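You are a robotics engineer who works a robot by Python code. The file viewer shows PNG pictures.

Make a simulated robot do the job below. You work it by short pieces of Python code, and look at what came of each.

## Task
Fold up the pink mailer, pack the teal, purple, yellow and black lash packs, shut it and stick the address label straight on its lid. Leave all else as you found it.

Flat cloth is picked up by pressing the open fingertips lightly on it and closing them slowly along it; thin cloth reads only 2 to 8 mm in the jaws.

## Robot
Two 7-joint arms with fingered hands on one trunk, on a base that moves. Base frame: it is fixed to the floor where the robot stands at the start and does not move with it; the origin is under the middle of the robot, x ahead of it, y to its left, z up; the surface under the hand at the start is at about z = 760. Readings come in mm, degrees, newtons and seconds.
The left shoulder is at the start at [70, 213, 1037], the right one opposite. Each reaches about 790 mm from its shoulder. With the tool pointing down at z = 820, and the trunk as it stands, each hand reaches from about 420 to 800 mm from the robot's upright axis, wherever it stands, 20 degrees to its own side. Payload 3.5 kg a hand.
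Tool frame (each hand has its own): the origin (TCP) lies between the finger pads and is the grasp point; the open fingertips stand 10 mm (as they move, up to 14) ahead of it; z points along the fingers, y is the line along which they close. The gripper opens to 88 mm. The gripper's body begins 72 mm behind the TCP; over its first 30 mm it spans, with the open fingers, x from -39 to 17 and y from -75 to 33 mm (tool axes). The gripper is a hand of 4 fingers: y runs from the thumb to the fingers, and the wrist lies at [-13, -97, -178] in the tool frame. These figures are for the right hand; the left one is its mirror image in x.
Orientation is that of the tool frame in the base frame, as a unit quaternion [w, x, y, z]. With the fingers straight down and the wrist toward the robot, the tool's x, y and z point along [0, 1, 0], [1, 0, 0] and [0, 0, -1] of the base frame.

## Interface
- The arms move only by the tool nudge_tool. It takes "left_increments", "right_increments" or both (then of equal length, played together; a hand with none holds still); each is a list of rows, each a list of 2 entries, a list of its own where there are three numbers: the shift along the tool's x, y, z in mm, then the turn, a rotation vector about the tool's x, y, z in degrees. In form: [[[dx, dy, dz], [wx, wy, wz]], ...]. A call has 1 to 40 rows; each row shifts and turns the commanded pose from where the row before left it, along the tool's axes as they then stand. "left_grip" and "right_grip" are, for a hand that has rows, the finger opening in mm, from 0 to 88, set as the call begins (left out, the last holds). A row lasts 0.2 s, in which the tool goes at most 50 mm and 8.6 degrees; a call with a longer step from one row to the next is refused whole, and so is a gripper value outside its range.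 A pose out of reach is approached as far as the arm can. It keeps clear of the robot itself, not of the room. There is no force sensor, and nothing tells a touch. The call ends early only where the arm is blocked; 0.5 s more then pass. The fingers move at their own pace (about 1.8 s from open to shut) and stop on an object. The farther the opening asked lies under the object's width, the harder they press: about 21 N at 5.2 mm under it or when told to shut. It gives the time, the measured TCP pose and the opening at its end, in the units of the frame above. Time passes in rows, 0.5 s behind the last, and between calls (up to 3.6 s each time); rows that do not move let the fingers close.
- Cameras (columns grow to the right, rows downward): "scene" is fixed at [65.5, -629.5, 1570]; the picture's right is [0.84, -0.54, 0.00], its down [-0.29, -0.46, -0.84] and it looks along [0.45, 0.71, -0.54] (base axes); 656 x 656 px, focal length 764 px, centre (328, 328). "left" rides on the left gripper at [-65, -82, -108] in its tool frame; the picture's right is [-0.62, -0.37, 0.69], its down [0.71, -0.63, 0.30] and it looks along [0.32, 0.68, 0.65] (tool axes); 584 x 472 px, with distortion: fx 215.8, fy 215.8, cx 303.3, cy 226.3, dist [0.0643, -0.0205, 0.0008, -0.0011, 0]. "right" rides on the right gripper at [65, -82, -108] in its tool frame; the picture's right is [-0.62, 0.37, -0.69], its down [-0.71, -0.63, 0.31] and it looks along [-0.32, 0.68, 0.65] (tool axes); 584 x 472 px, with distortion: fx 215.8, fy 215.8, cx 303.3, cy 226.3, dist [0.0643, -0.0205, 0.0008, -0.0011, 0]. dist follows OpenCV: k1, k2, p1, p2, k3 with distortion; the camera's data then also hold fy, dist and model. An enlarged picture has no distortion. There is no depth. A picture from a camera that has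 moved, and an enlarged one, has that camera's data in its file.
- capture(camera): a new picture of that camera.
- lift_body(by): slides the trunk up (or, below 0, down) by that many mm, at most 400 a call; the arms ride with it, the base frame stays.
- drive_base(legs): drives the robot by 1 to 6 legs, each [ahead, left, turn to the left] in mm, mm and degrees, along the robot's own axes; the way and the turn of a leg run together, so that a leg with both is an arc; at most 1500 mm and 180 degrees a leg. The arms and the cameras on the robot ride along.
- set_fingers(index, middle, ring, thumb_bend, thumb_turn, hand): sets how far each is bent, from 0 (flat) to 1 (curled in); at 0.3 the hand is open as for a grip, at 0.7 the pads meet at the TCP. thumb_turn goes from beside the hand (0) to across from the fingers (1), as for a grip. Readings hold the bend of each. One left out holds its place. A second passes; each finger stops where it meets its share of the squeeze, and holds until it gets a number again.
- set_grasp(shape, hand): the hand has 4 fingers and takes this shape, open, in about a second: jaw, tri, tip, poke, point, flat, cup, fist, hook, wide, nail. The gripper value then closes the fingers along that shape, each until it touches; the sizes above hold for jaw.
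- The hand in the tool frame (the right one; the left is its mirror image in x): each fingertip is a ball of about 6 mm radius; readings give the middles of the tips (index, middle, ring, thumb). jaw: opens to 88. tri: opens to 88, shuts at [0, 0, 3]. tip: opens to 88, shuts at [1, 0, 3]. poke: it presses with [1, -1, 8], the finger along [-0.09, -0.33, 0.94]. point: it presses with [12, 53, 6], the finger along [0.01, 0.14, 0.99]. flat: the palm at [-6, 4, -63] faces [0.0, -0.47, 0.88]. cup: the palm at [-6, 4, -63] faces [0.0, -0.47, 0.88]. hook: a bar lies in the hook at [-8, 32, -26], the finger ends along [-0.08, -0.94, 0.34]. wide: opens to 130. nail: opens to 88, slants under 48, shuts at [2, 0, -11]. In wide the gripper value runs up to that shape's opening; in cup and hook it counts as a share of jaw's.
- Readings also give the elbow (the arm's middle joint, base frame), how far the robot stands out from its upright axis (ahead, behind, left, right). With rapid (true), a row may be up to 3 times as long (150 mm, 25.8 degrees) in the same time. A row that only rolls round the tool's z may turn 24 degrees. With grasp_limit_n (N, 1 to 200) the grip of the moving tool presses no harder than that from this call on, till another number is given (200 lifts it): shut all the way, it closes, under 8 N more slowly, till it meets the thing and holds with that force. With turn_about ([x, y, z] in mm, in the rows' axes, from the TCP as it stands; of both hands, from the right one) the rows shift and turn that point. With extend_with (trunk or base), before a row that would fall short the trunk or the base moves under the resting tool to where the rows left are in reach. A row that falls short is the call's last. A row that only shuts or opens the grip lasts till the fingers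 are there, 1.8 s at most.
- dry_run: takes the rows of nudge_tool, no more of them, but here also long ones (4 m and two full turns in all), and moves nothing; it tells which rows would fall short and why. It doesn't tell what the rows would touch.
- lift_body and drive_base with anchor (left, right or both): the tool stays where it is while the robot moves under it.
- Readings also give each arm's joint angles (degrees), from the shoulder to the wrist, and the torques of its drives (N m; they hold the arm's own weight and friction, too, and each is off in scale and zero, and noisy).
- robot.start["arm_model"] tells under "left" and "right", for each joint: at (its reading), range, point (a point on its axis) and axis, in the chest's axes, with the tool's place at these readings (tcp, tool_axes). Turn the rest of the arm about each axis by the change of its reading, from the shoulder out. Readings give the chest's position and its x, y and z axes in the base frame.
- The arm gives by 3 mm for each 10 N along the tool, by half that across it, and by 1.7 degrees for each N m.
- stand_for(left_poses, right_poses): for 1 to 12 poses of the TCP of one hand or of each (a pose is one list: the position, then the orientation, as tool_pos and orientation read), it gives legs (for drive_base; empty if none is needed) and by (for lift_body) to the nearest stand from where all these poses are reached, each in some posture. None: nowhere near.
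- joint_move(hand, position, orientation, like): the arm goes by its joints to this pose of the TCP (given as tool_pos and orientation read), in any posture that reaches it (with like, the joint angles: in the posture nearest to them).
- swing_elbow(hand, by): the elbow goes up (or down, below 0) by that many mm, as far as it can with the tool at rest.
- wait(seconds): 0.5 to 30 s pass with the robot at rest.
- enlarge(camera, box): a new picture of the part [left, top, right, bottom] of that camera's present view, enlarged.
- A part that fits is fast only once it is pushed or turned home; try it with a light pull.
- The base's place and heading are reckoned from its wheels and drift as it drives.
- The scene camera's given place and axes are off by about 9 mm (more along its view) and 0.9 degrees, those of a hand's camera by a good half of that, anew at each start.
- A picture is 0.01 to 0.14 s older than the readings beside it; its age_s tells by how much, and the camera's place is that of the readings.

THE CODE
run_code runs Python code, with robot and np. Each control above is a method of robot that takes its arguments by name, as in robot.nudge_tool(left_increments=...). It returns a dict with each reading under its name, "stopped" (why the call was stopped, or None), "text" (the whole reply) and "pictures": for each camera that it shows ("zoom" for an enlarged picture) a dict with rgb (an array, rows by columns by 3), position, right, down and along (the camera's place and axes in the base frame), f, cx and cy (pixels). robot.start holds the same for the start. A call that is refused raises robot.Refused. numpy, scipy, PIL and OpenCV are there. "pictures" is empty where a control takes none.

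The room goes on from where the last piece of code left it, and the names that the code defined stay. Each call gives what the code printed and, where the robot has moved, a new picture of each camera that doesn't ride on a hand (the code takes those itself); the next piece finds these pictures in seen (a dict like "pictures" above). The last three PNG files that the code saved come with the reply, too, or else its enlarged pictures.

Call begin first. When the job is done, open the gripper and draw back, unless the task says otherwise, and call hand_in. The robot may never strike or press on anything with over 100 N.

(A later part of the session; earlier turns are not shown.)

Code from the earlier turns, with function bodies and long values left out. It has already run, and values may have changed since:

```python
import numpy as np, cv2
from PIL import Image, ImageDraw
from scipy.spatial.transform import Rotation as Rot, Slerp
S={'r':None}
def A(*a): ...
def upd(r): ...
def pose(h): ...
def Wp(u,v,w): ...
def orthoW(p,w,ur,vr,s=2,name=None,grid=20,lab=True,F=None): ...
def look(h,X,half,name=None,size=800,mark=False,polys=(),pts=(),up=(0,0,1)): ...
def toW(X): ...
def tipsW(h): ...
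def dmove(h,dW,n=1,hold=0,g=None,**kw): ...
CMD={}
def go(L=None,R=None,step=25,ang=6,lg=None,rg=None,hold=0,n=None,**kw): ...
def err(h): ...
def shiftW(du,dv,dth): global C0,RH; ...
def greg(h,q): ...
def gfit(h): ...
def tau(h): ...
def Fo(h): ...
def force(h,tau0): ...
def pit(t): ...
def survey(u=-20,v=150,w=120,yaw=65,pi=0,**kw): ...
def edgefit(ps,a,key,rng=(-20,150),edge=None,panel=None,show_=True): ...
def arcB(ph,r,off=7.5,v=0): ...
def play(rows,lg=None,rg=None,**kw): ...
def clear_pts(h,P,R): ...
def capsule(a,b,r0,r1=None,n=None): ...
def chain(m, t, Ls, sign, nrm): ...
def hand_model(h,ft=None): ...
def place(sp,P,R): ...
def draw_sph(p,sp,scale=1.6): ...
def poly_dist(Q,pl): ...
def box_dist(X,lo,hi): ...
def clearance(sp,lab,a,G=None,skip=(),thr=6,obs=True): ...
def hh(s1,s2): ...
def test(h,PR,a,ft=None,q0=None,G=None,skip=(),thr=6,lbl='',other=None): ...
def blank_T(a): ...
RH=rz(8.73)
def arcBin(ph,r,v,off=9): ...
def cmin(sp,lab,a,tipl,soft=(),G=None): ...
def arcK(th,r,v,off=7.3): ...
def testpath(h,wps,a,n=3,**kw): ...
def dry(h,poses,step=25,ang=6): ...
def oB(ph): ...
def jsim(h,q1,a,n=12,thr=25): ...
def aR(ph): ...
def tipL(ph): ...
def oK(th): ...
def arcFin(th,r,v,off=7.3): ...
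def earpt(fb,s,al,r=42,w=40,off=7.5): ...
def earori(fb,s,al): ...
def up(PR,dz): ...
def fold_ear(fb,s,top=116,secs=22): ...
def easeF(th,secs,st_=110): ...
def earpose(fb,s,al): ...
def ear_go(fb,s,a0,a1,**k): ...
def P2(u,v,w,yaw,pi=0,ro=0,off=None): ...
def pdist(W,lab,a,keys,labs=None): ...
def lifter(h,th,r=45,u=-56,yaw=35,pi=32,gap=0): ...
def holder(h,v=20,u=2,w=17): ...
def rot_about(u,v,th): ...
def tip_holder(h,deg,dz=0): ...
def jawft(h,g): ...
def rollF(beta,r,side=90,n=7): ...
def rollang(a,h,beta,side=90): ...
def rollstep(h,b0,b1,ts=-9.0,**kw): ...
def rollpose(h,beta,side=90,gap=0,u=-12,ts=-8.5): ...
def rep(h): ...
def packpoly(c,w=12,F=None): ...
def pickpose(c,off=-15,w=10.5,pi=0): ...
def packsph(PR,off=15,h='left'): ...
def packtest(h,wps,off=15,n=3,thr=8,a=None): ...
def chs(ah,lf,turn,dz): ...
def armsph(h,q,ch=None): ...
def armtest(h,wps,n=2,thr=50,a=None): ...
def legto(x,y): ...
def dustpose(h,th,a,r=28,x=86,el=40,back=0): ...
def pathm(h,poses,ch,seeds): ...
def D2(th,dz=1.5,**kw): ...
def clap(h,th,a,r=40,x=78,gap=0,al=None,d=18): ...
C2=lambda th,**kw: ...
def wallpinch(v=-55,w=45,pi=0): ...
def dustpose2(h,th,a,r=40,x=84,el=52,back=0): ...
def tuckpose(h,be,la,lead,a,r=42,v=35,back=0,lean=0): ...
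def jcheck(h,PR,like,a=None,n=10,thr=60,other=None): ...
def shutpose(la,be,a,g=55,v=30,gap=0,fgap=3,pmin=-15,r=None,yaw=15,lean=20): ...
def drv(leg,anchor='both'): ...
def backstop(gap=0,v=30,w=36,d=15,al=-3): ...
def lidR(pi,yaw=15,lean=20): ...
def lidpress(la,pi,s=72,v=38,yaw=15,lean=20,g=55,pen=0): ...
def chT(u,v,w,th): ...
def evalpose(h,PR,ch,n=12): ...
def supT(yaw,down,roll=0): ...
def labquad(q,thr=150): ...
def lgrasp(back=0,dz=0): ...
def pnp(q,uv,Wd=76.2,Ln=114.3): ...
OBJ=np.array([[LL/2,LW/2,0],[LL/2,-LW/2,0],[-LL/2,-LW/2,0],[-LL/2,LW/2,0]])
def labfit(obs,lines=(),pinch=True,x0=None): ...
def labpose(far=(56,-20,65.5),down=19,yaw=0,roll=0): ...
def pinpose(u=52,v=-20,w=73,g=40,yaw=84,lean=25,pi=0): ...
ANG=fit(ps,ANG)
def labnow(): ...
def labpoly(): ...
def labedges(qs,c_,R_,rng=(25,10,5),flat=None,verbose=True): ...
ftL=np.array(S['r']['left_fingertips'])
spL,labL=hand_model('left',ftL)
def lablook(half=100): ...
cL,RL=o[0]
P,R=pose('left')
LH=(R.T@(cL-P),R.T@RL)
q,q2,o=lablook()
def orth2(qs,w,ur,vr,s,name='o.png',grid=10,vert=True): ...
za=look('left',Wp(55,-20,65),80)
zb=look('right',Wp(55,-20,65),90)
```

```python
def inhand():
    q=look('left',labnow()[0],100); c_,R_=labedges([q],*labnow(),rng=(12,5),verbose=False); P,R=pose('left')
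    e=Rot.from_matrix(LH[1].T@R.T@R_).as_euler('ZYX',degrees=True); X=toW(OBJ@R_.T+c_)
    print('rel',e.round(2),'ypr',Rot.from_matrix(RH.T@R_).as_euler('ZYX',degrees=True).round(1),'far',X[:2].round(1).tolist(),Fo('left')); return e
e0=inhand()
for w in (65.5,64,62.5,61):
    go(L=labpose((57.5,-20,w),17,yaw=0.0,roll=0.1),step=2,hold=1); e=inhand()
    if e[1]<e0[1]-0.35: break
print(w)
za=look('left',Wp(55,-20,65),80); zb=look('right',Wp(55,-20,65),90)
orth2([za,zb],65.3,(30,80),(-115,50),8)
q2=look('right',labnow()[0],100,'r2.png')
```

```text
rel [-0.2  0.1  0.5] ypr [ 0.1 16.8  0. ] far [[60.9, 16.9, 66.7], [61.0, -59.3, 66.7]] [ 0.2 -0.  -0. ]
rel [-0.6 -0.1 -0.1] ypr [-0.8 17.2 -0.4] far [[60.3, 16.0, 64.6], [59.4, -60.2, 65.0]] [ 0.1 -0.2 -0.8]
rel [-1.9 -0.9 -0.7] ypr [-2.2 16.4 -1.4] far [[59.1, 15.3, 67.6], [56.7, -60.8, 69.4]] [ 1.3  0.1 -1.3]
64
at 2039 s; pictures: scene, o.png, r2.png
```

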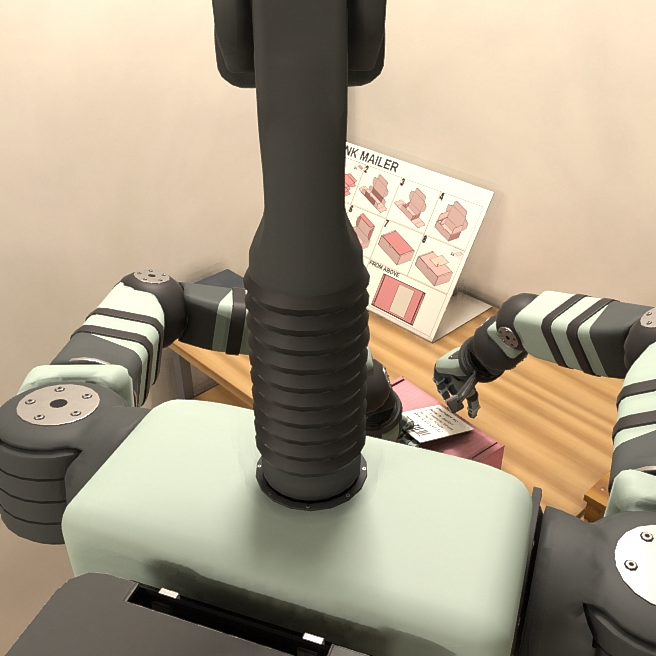

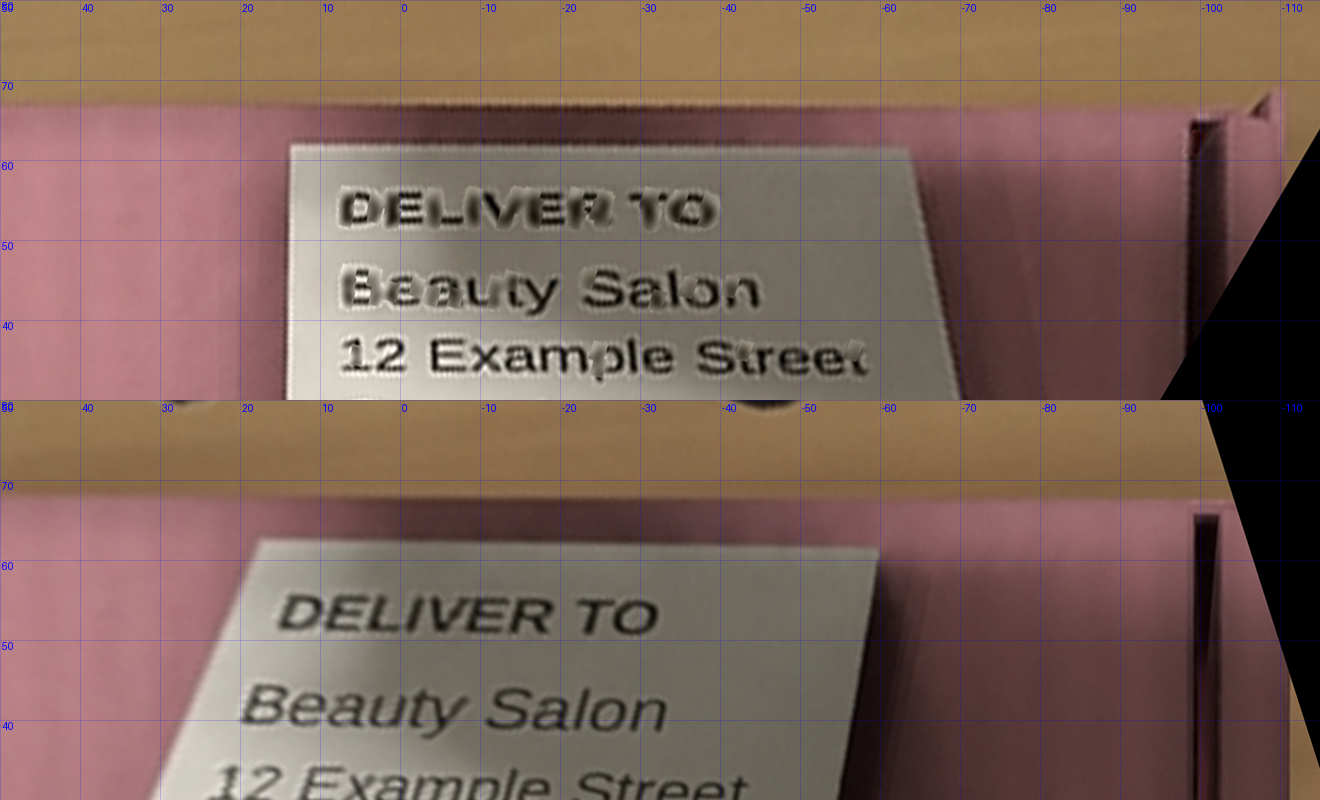

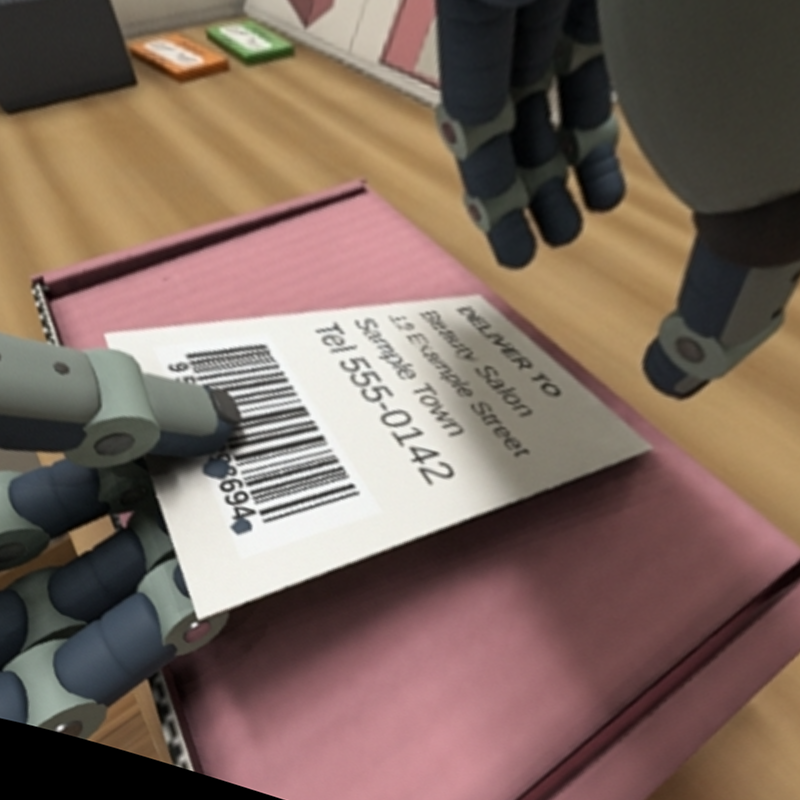

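```python
go(R=pinpose(u=58,v=-19.5,w=80,lean=-15,pi=1.4),step=5,hold=2)
print(tipsW('right'),Fo('right'))
q2=look('right',Wp(50,-20,68),70,'r1.png')
t0=tau('right')
for k in range(5):
    dmove('right',(0,0,-1.2)); f=force('right',t0); print(tipsW('right')[[0,3]].round(1).tolist(),f,Fo('right'),Fo('left'))
    if f[2]<-3: break
q2=look('right',Wp(50,-20,68),70,'r2.png')
q=look('left',Wp(50,-20,68),70,'l2.png')
```

```text
[[ 59.    7.1  80.7]
 [ 72.1   5.4  84.5]
 [ 85.    4.1  90.3]
 [ 58.6 -46.8  80.5]] [ 0.6  1.  -0.9]
[[59.7, 6.2, 78.9], [59.2, -47.7, 78.7]] [-0.8 -1.1  1.3] [-0.2 -0.1  0.4] [ 0.5  0.1 -0.7]
[[59.5, 6.4, 78.7], [59.0, -47.4, 78.5]] [ 0.1  0.4 -0.8] [ 0.7  1.4 -1.8] [ 0.2 -0.1 -0.3]
[[60.2, 7.8, 77.7], [59.7, -46.1, 77.5]] [-0.3 -0.2  0.2] [ 0.3  0.8 -0.8] [ 0.3 -0.1 -0.2]
[[59.9, 6.3, 75.3], [59.4, -47.6, 75.1]] [ 0.3  1.1 -1.3] [ 1.   2.1 -2.3] [ 0.3 -0.3 -0.4]
[[59.1, 7.3, 74.8], [58.8, -46.6, 74.6]] [-0.2 -0.1 -1.4] [ 0.4  0.9 -2.4] [ 0.3 -0.3 -0.3]
at 2044 s; pictures: scene, r1.png, r2.png, l2.png
```

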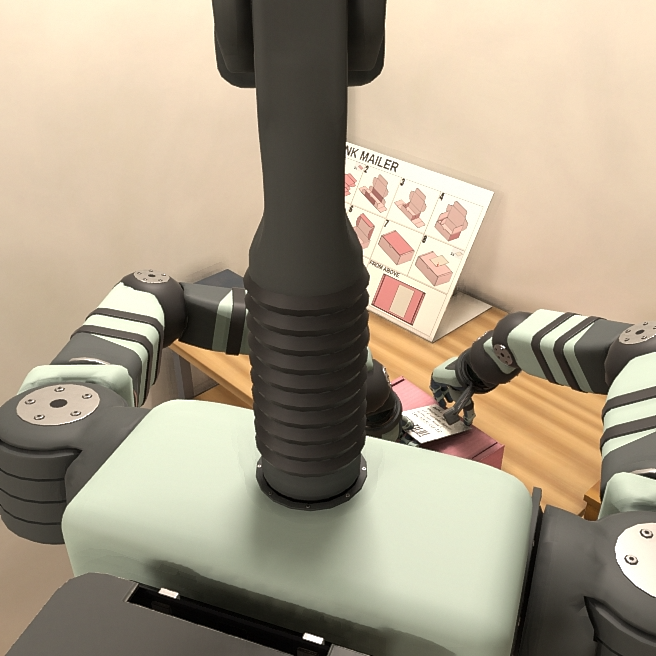

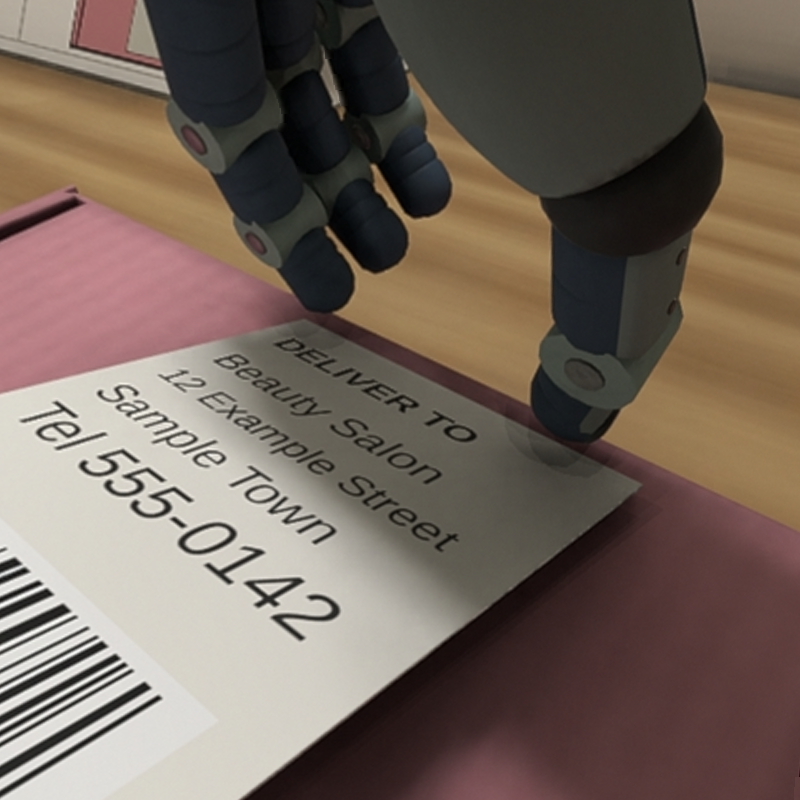

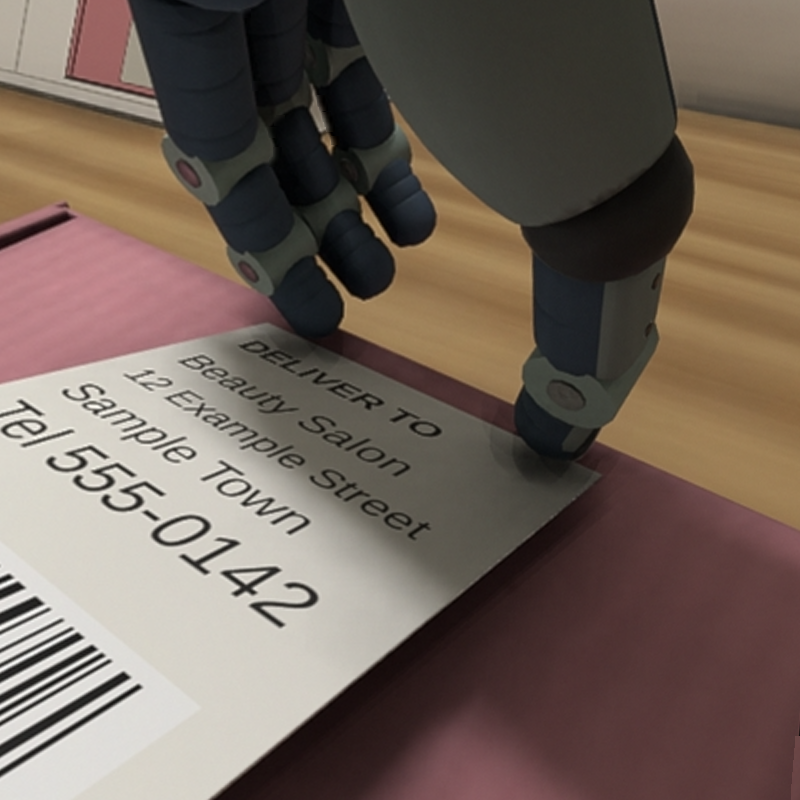

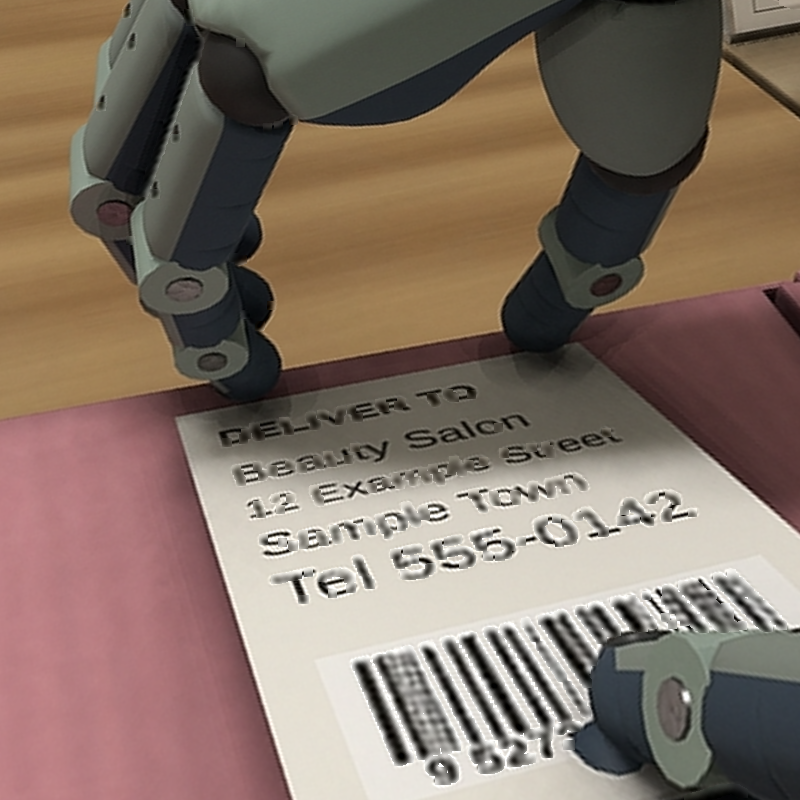

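```python
go(R=pinpose(u=54.5,v=-20.5,w=77,lean=-15,pi=1.4),step=3,hold=1)
print(tipsW('right')[[0,3]].round(1).tolist())
for k in range(7):
    dmove('right',(0,0,-1.2)); f=Fo('right'); print(tipsW('right')[[0,3]].round(1).tolist(),f,Fo('left'))
    if f[2]<-5: break
q2=look('right',Wp(30,-20,72),90,'r2.png')
q=look('left',Wp(30,-20,72),90,'l2.png')
za=look('left',Wp(55,-20,65),80); zb=look('right',Wp(55,-20,65),90)
orth2([za,zb],65.3,(30,80),(-115,50),8)
```

```text
[[55.2, 4.9, 77.0], [54.6, -48.9, 76.8]]
[[55.6, 5.5, 75.3], [55.1, -48.4, 75.3]] [ 0.9  1.8 -2.3] [ 0.5 -0.  -0.5]
[[56.0, 5.7, 76.1], [55.0, -47.3, 76.2]] [ 0.5  1.1 -2.6] [ 0.2 -0.1 -0.1]
[[56.9, 5.4, 74.5], [56.7, -47.8, 74.5]] [ 0.7  1.9 -5.5] [ 1.2 -0.1 -1.3]
at 2046 s; pictures: scene, r2.png, l2.png, o.png
```

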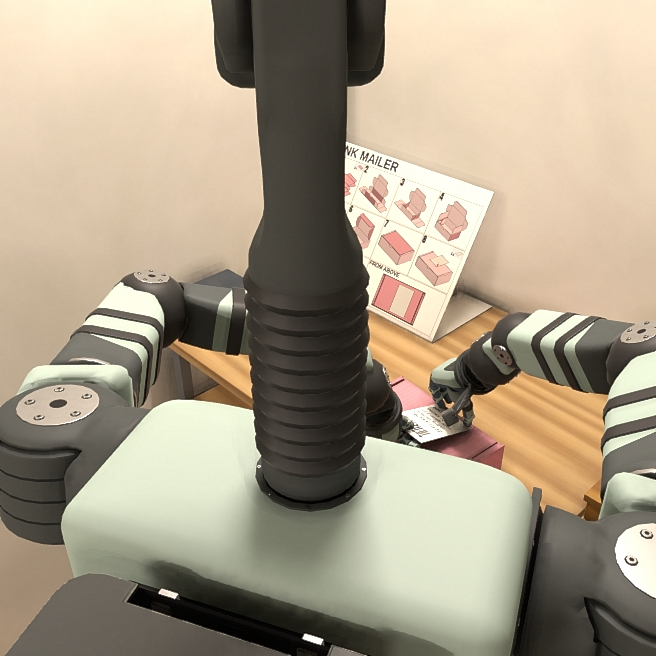

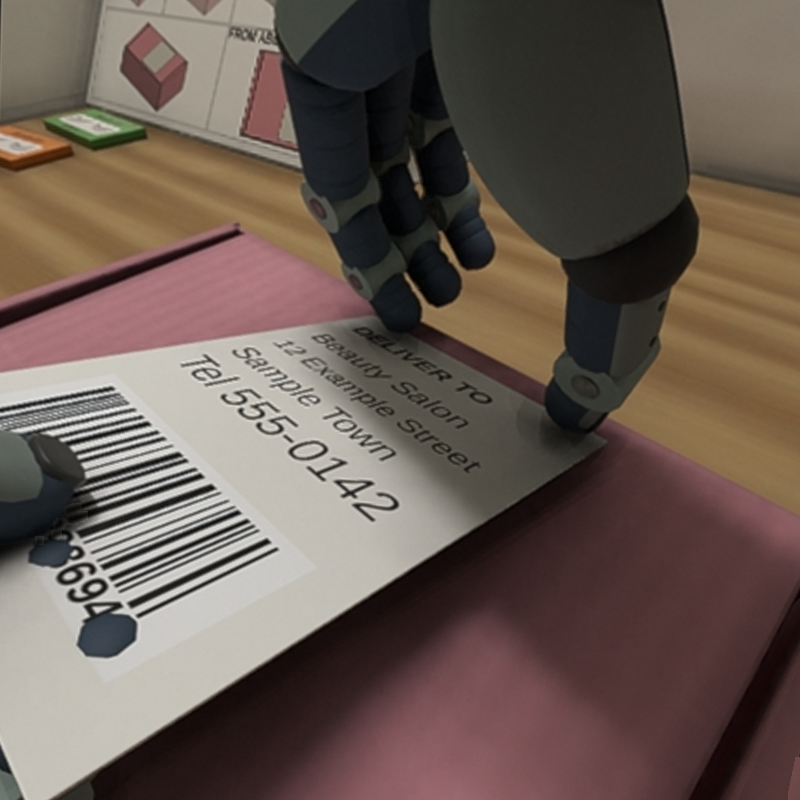

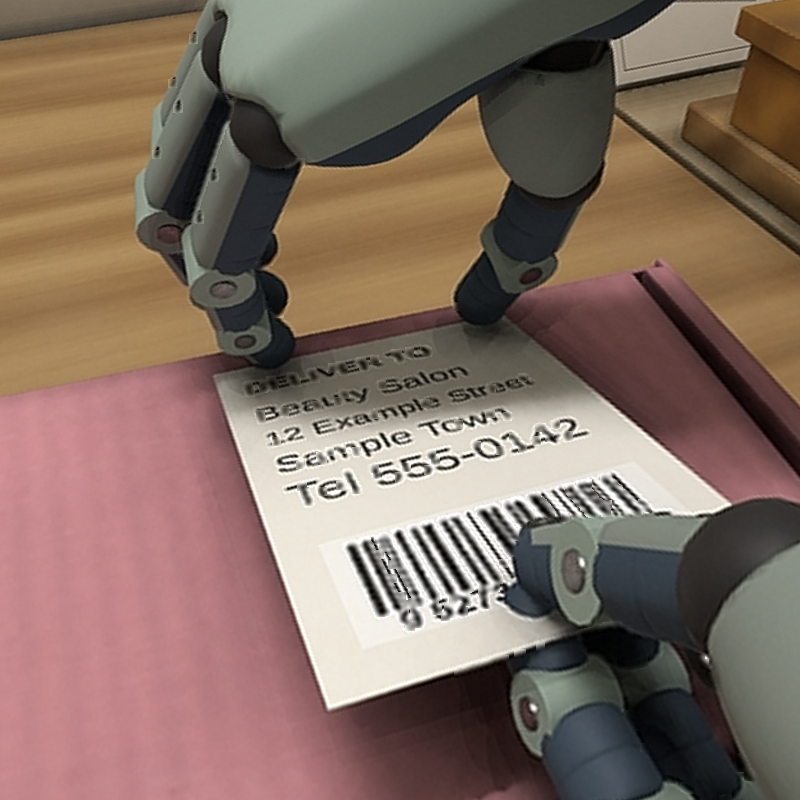

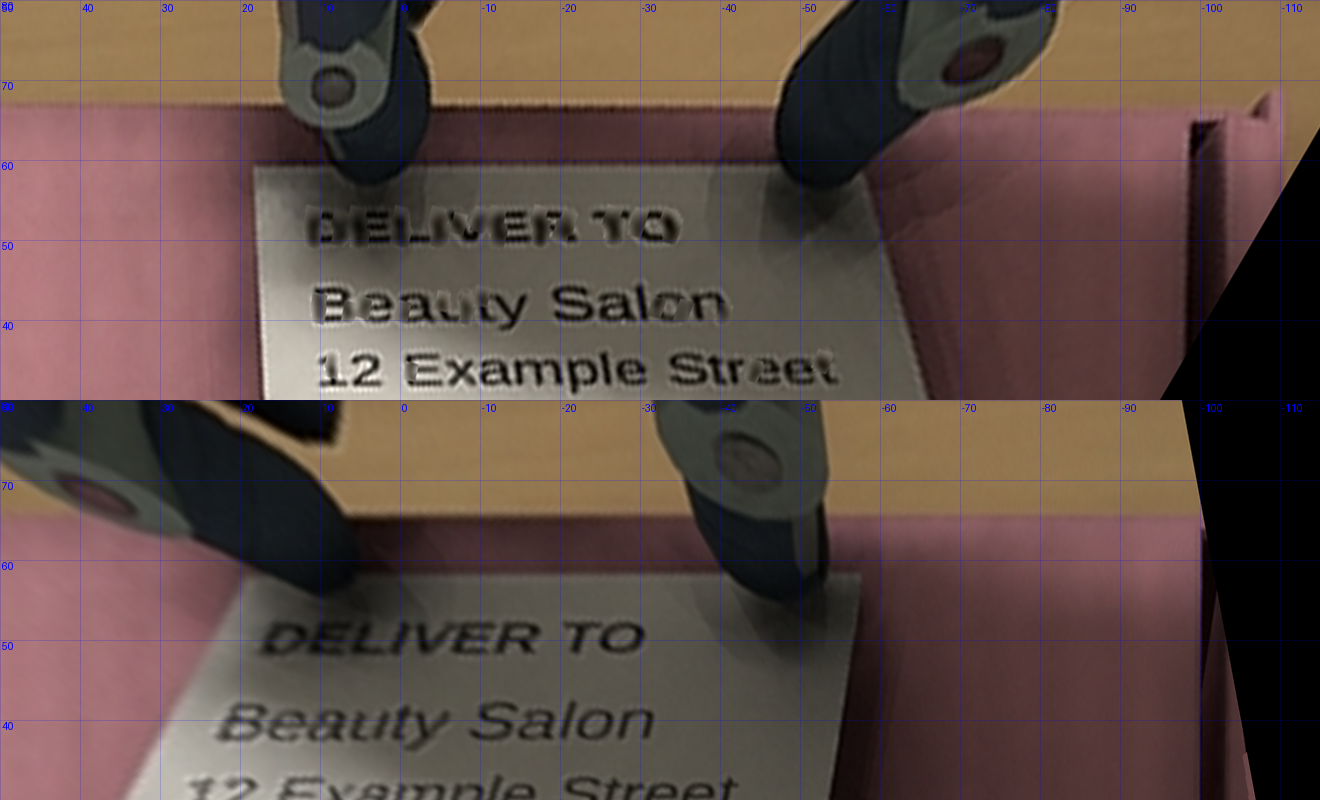

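```python
go(R=pinpose(u=54,v=-20.5,w=79,lean=-15,pi=1.4),step=3)
go(R=pinpose(u=50.5,v=-20,w=79,lean=-15,pi=1.4),step=3,hold=1)
print(tipsW('right')[[0,3]].round(1).tolist())
for k in range(7):
    dmove('right',(0,0,-1.4)); f=Fo('right'); print(tipsW('right')[[0,3]].round(1).tolist(),f,Fo('left'))
    if f[2]<-6: break
q2=look('right',Wp(10,-20,75),100,'r2.png')
za=look('left',Wp(55,-20,65),80); zb=look('right',Wp(55,-20,65),90)
orth2([za,zb],65.3,(30,80),(-115,50),8); print(S['r']['left_bend'],S['r']['left_fingertips'])
```

```text
[[52.4, 5.6, 79.9], [51.0, -47.5, 80.1]]
[[51.3, 7.1, 78.3], [49.9, -46.0, 78.5]] [ 1.2  2.3 -2.9] [-0.1 -0.2  0.2]
[[52.3, 6.1, 76.8], [50.8, -47.0, 77.0]] [ 0.4  1.1 -1.9] [ 0.8 -0.2 -0.9]
[[52.4, 6.5, 76.4], [52.1, -47.4, 77.2]] [ 0.5  1.9 -5.2] [ 1.6 -0.3 -1.7]
[[52.1, 6.5, 76.3], [51.8, -47.3, 77.1]] [ 0.1  1.3 -7.1] [ 1.  -0.5 -0.9]
[0.71, 0.71, 0.71, 0.71, 1.0] [[-5.7, 3.3, 2.8], [8.6, 4.1, 3.2], [22.7, 2.0, 0.8], [0.1, -5.1, 2.3]]
at 2050 s; pictures: scene, r2.png, o.png
```

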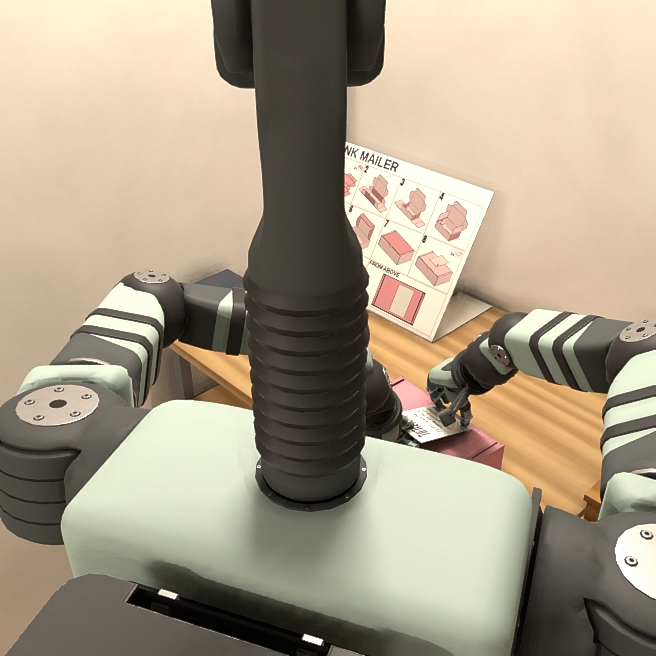

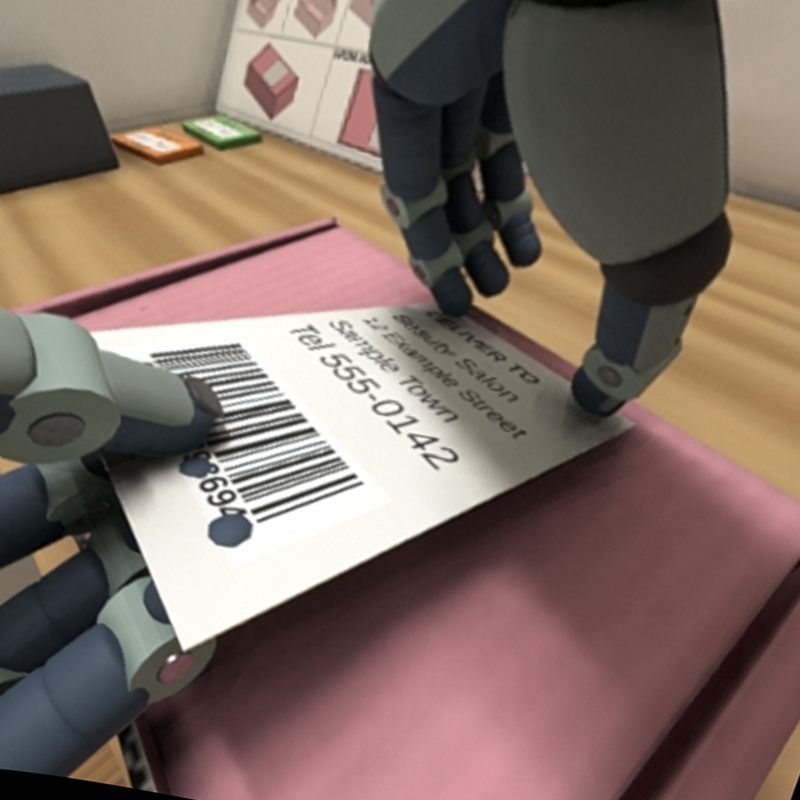

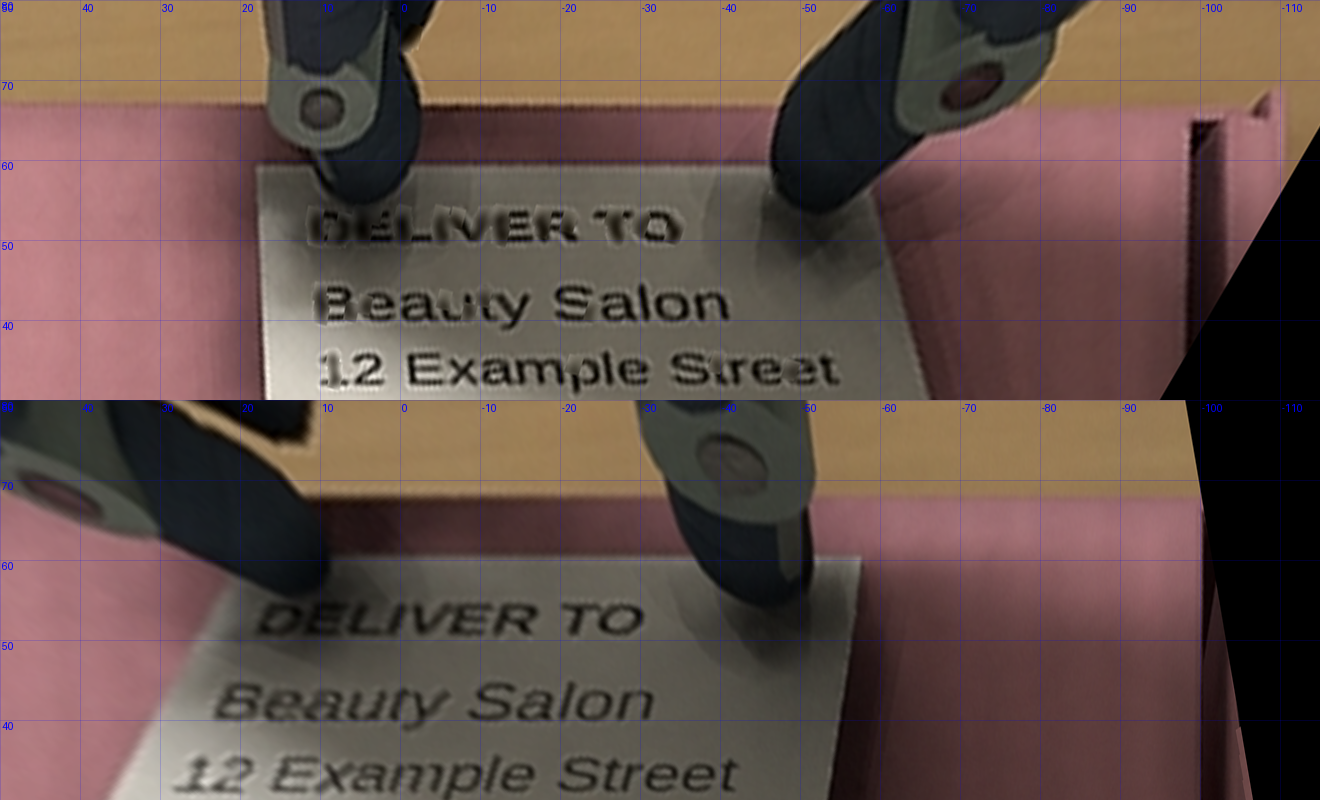

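```python
upd(robot.set_fingers(hand='left',thumb_bend=0.56))
print(S['r']['left_bend'],S['r']['left_fingertips'],Fo('right'),Fo('left'))
q2=look('right',Wp(-10,-20,80),100,'r2.png')
q=look('left',Wp(0,-20,80),100,'l2.png')
o=labedges([q],*labnow())
ftL=np.array(S['r']['left_fingertips']); spL,labL=hand_model('left',ftL)
for b in (0,10,20,30,45): print(b,clearance(place(spL,CMD['left'][0]+RH@A(-b,0,0),CMD['left'][1]),labL,ANG,thr=12))
```

```text
[0.71, 0.71, 0.71, 0.6, 1.0] [[-5.7, 3.3, 2.8], [8.6, 4.1, 3.2], [23.4, 2.8, 0.6], [1.7, -22.3, 1.8]] [  0.8   4.8 -10. ] [-0.3 -0.2  0.9]
n 6 med 0.38 ypr [13.4 41.1  8.4] corners [[-36.9, 119.6, 146.1], [-26.5, 44.6, 137.7], [-110.3, 24.6, 212.8], [-120.7, 99.6, 221.2]]
0 {'f1/front': 7, 'f2/front': 11, 't1/front': 12}
10 {'t1/front': 9, 'f1/front': 9, 't2/front': 12, 'f2/front': 12}
20 {'t1/front': 11, 'f1/front': 11}
30 {}
45 {}
at 2051 s; pictures: scene, r2.png, l2.png
```

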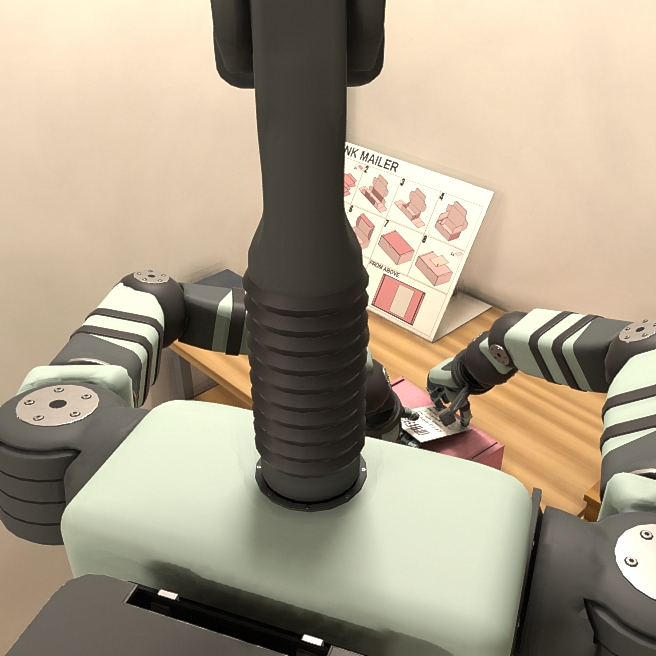

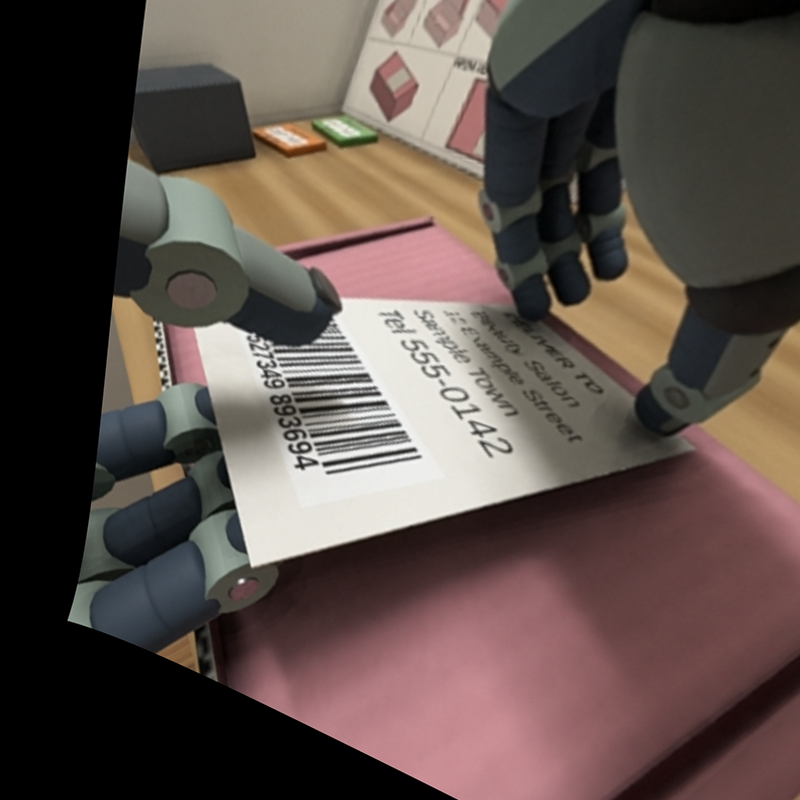

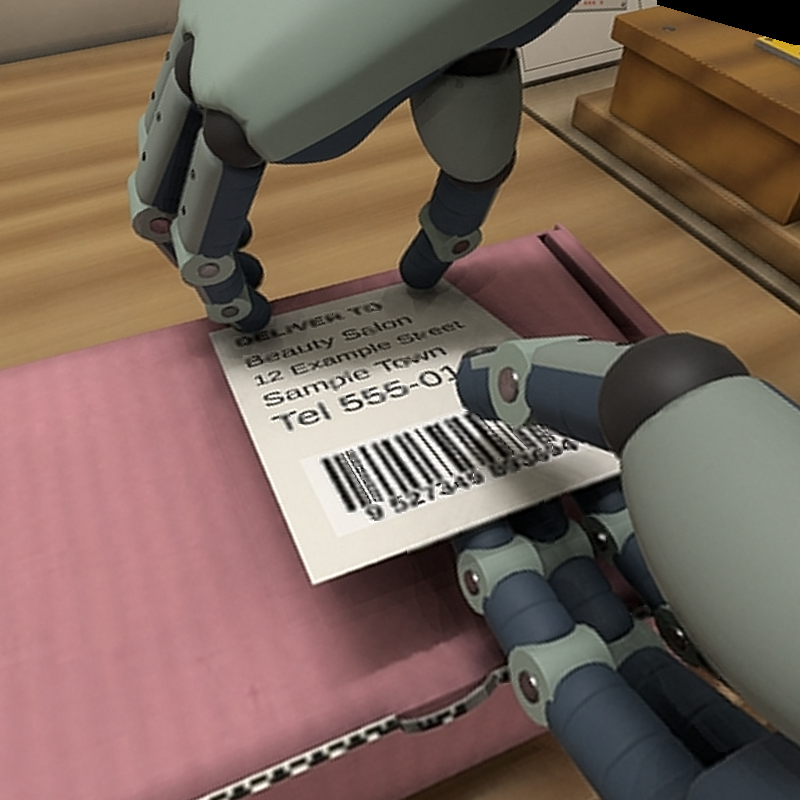

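```python
PL0,RL0=CMD['left']
def wd(b,dz=0): return (PL0+RH@A(-b,0,dz),RL0)
go(L=wd(7,-2),step=1.5); print(Fo('right'),Fo('left'))
q2=look('right',Wp(-10,-20,80),100,'r1.png')
zb=look('right',Wp(55,-20,65),90); za=look('left',Wp(55,-20,65),80)
orth2([za,zb],65.3,(30,80),(-115,50),8)
```

```text
[ 0.2  4.1 -9.2] [ 0.5  0.1 -0.5]
at 2052 s; pictures: scene, r1.png, o.png
```

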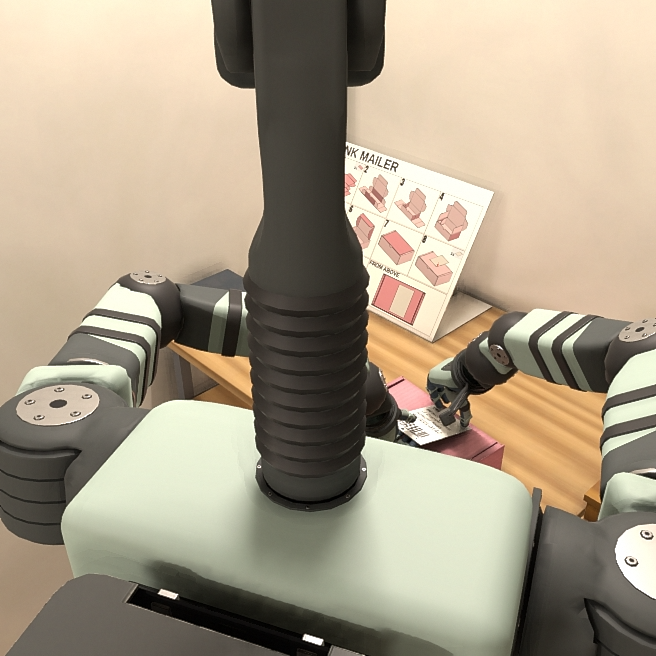

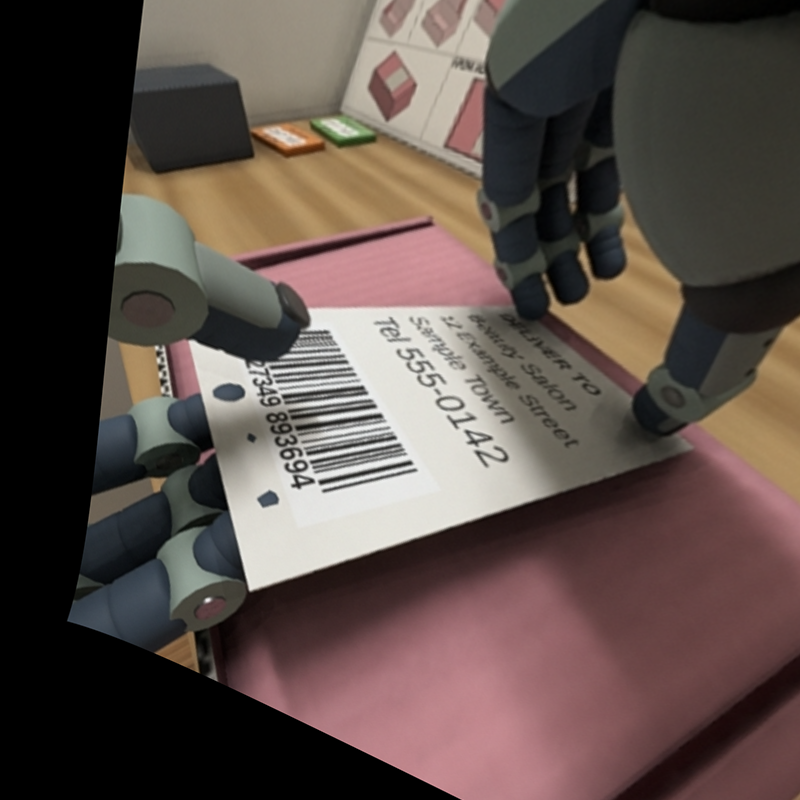

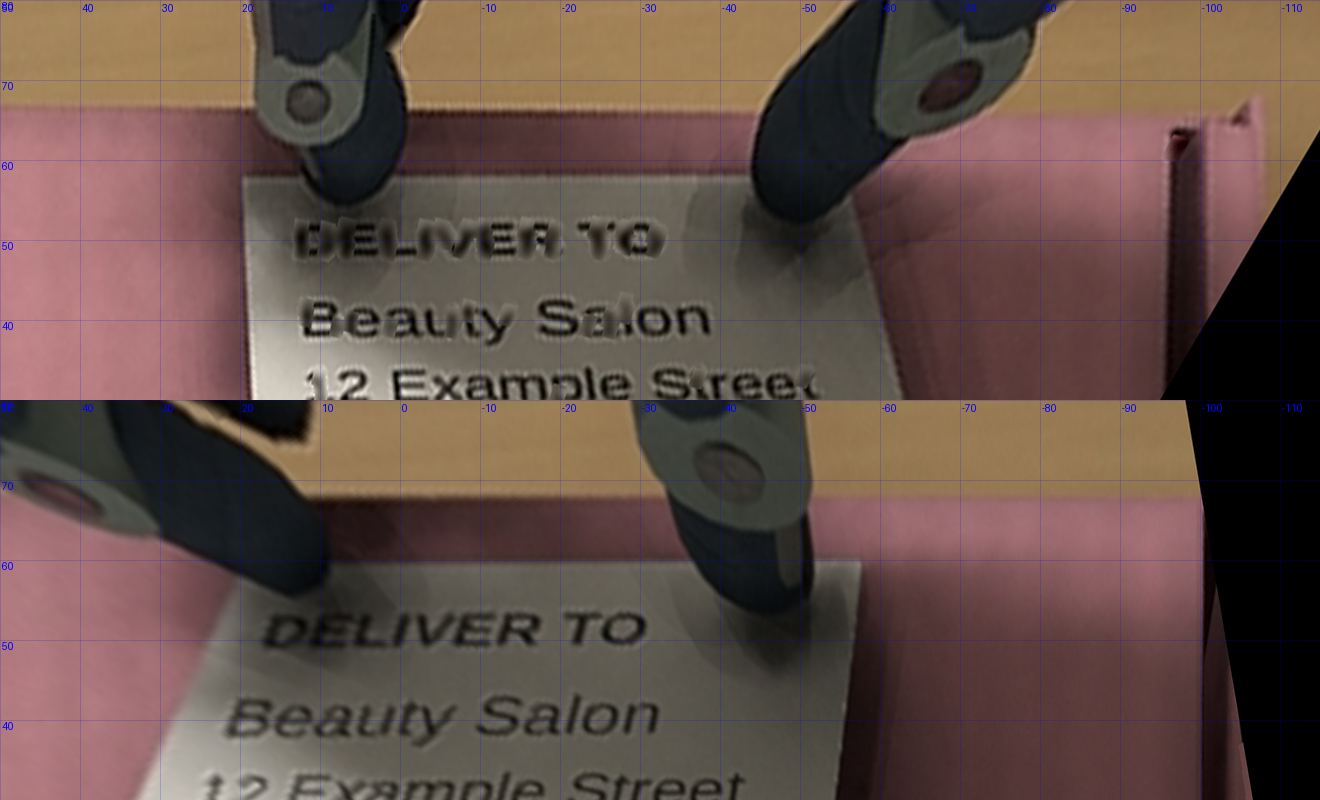

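```python
go(L=[wd(14,-4),wd(24,-4)],step=2); go(L=wd(40,0),step=5,hold=1); print(Fo('right'),Fo('left'),tipsW('right')[[0,3]])
q2=look('right',Wp(0,-20,65),100,'r1.png')
q=look('left',Wp(0,-20,65),110,'l2.png')
orth2([q,q2],63,(-80,80),(-115,50),5,vert=False)
```

```text
[ 0.6  1.3 -2.1] [-0.5 -0.1  0.4] [[ 52.    7.   73.8]
 [ 51.3 -46.2  73.6]]
at 2056 s; pictures: scene, r1.png, l2.png, o.png
```

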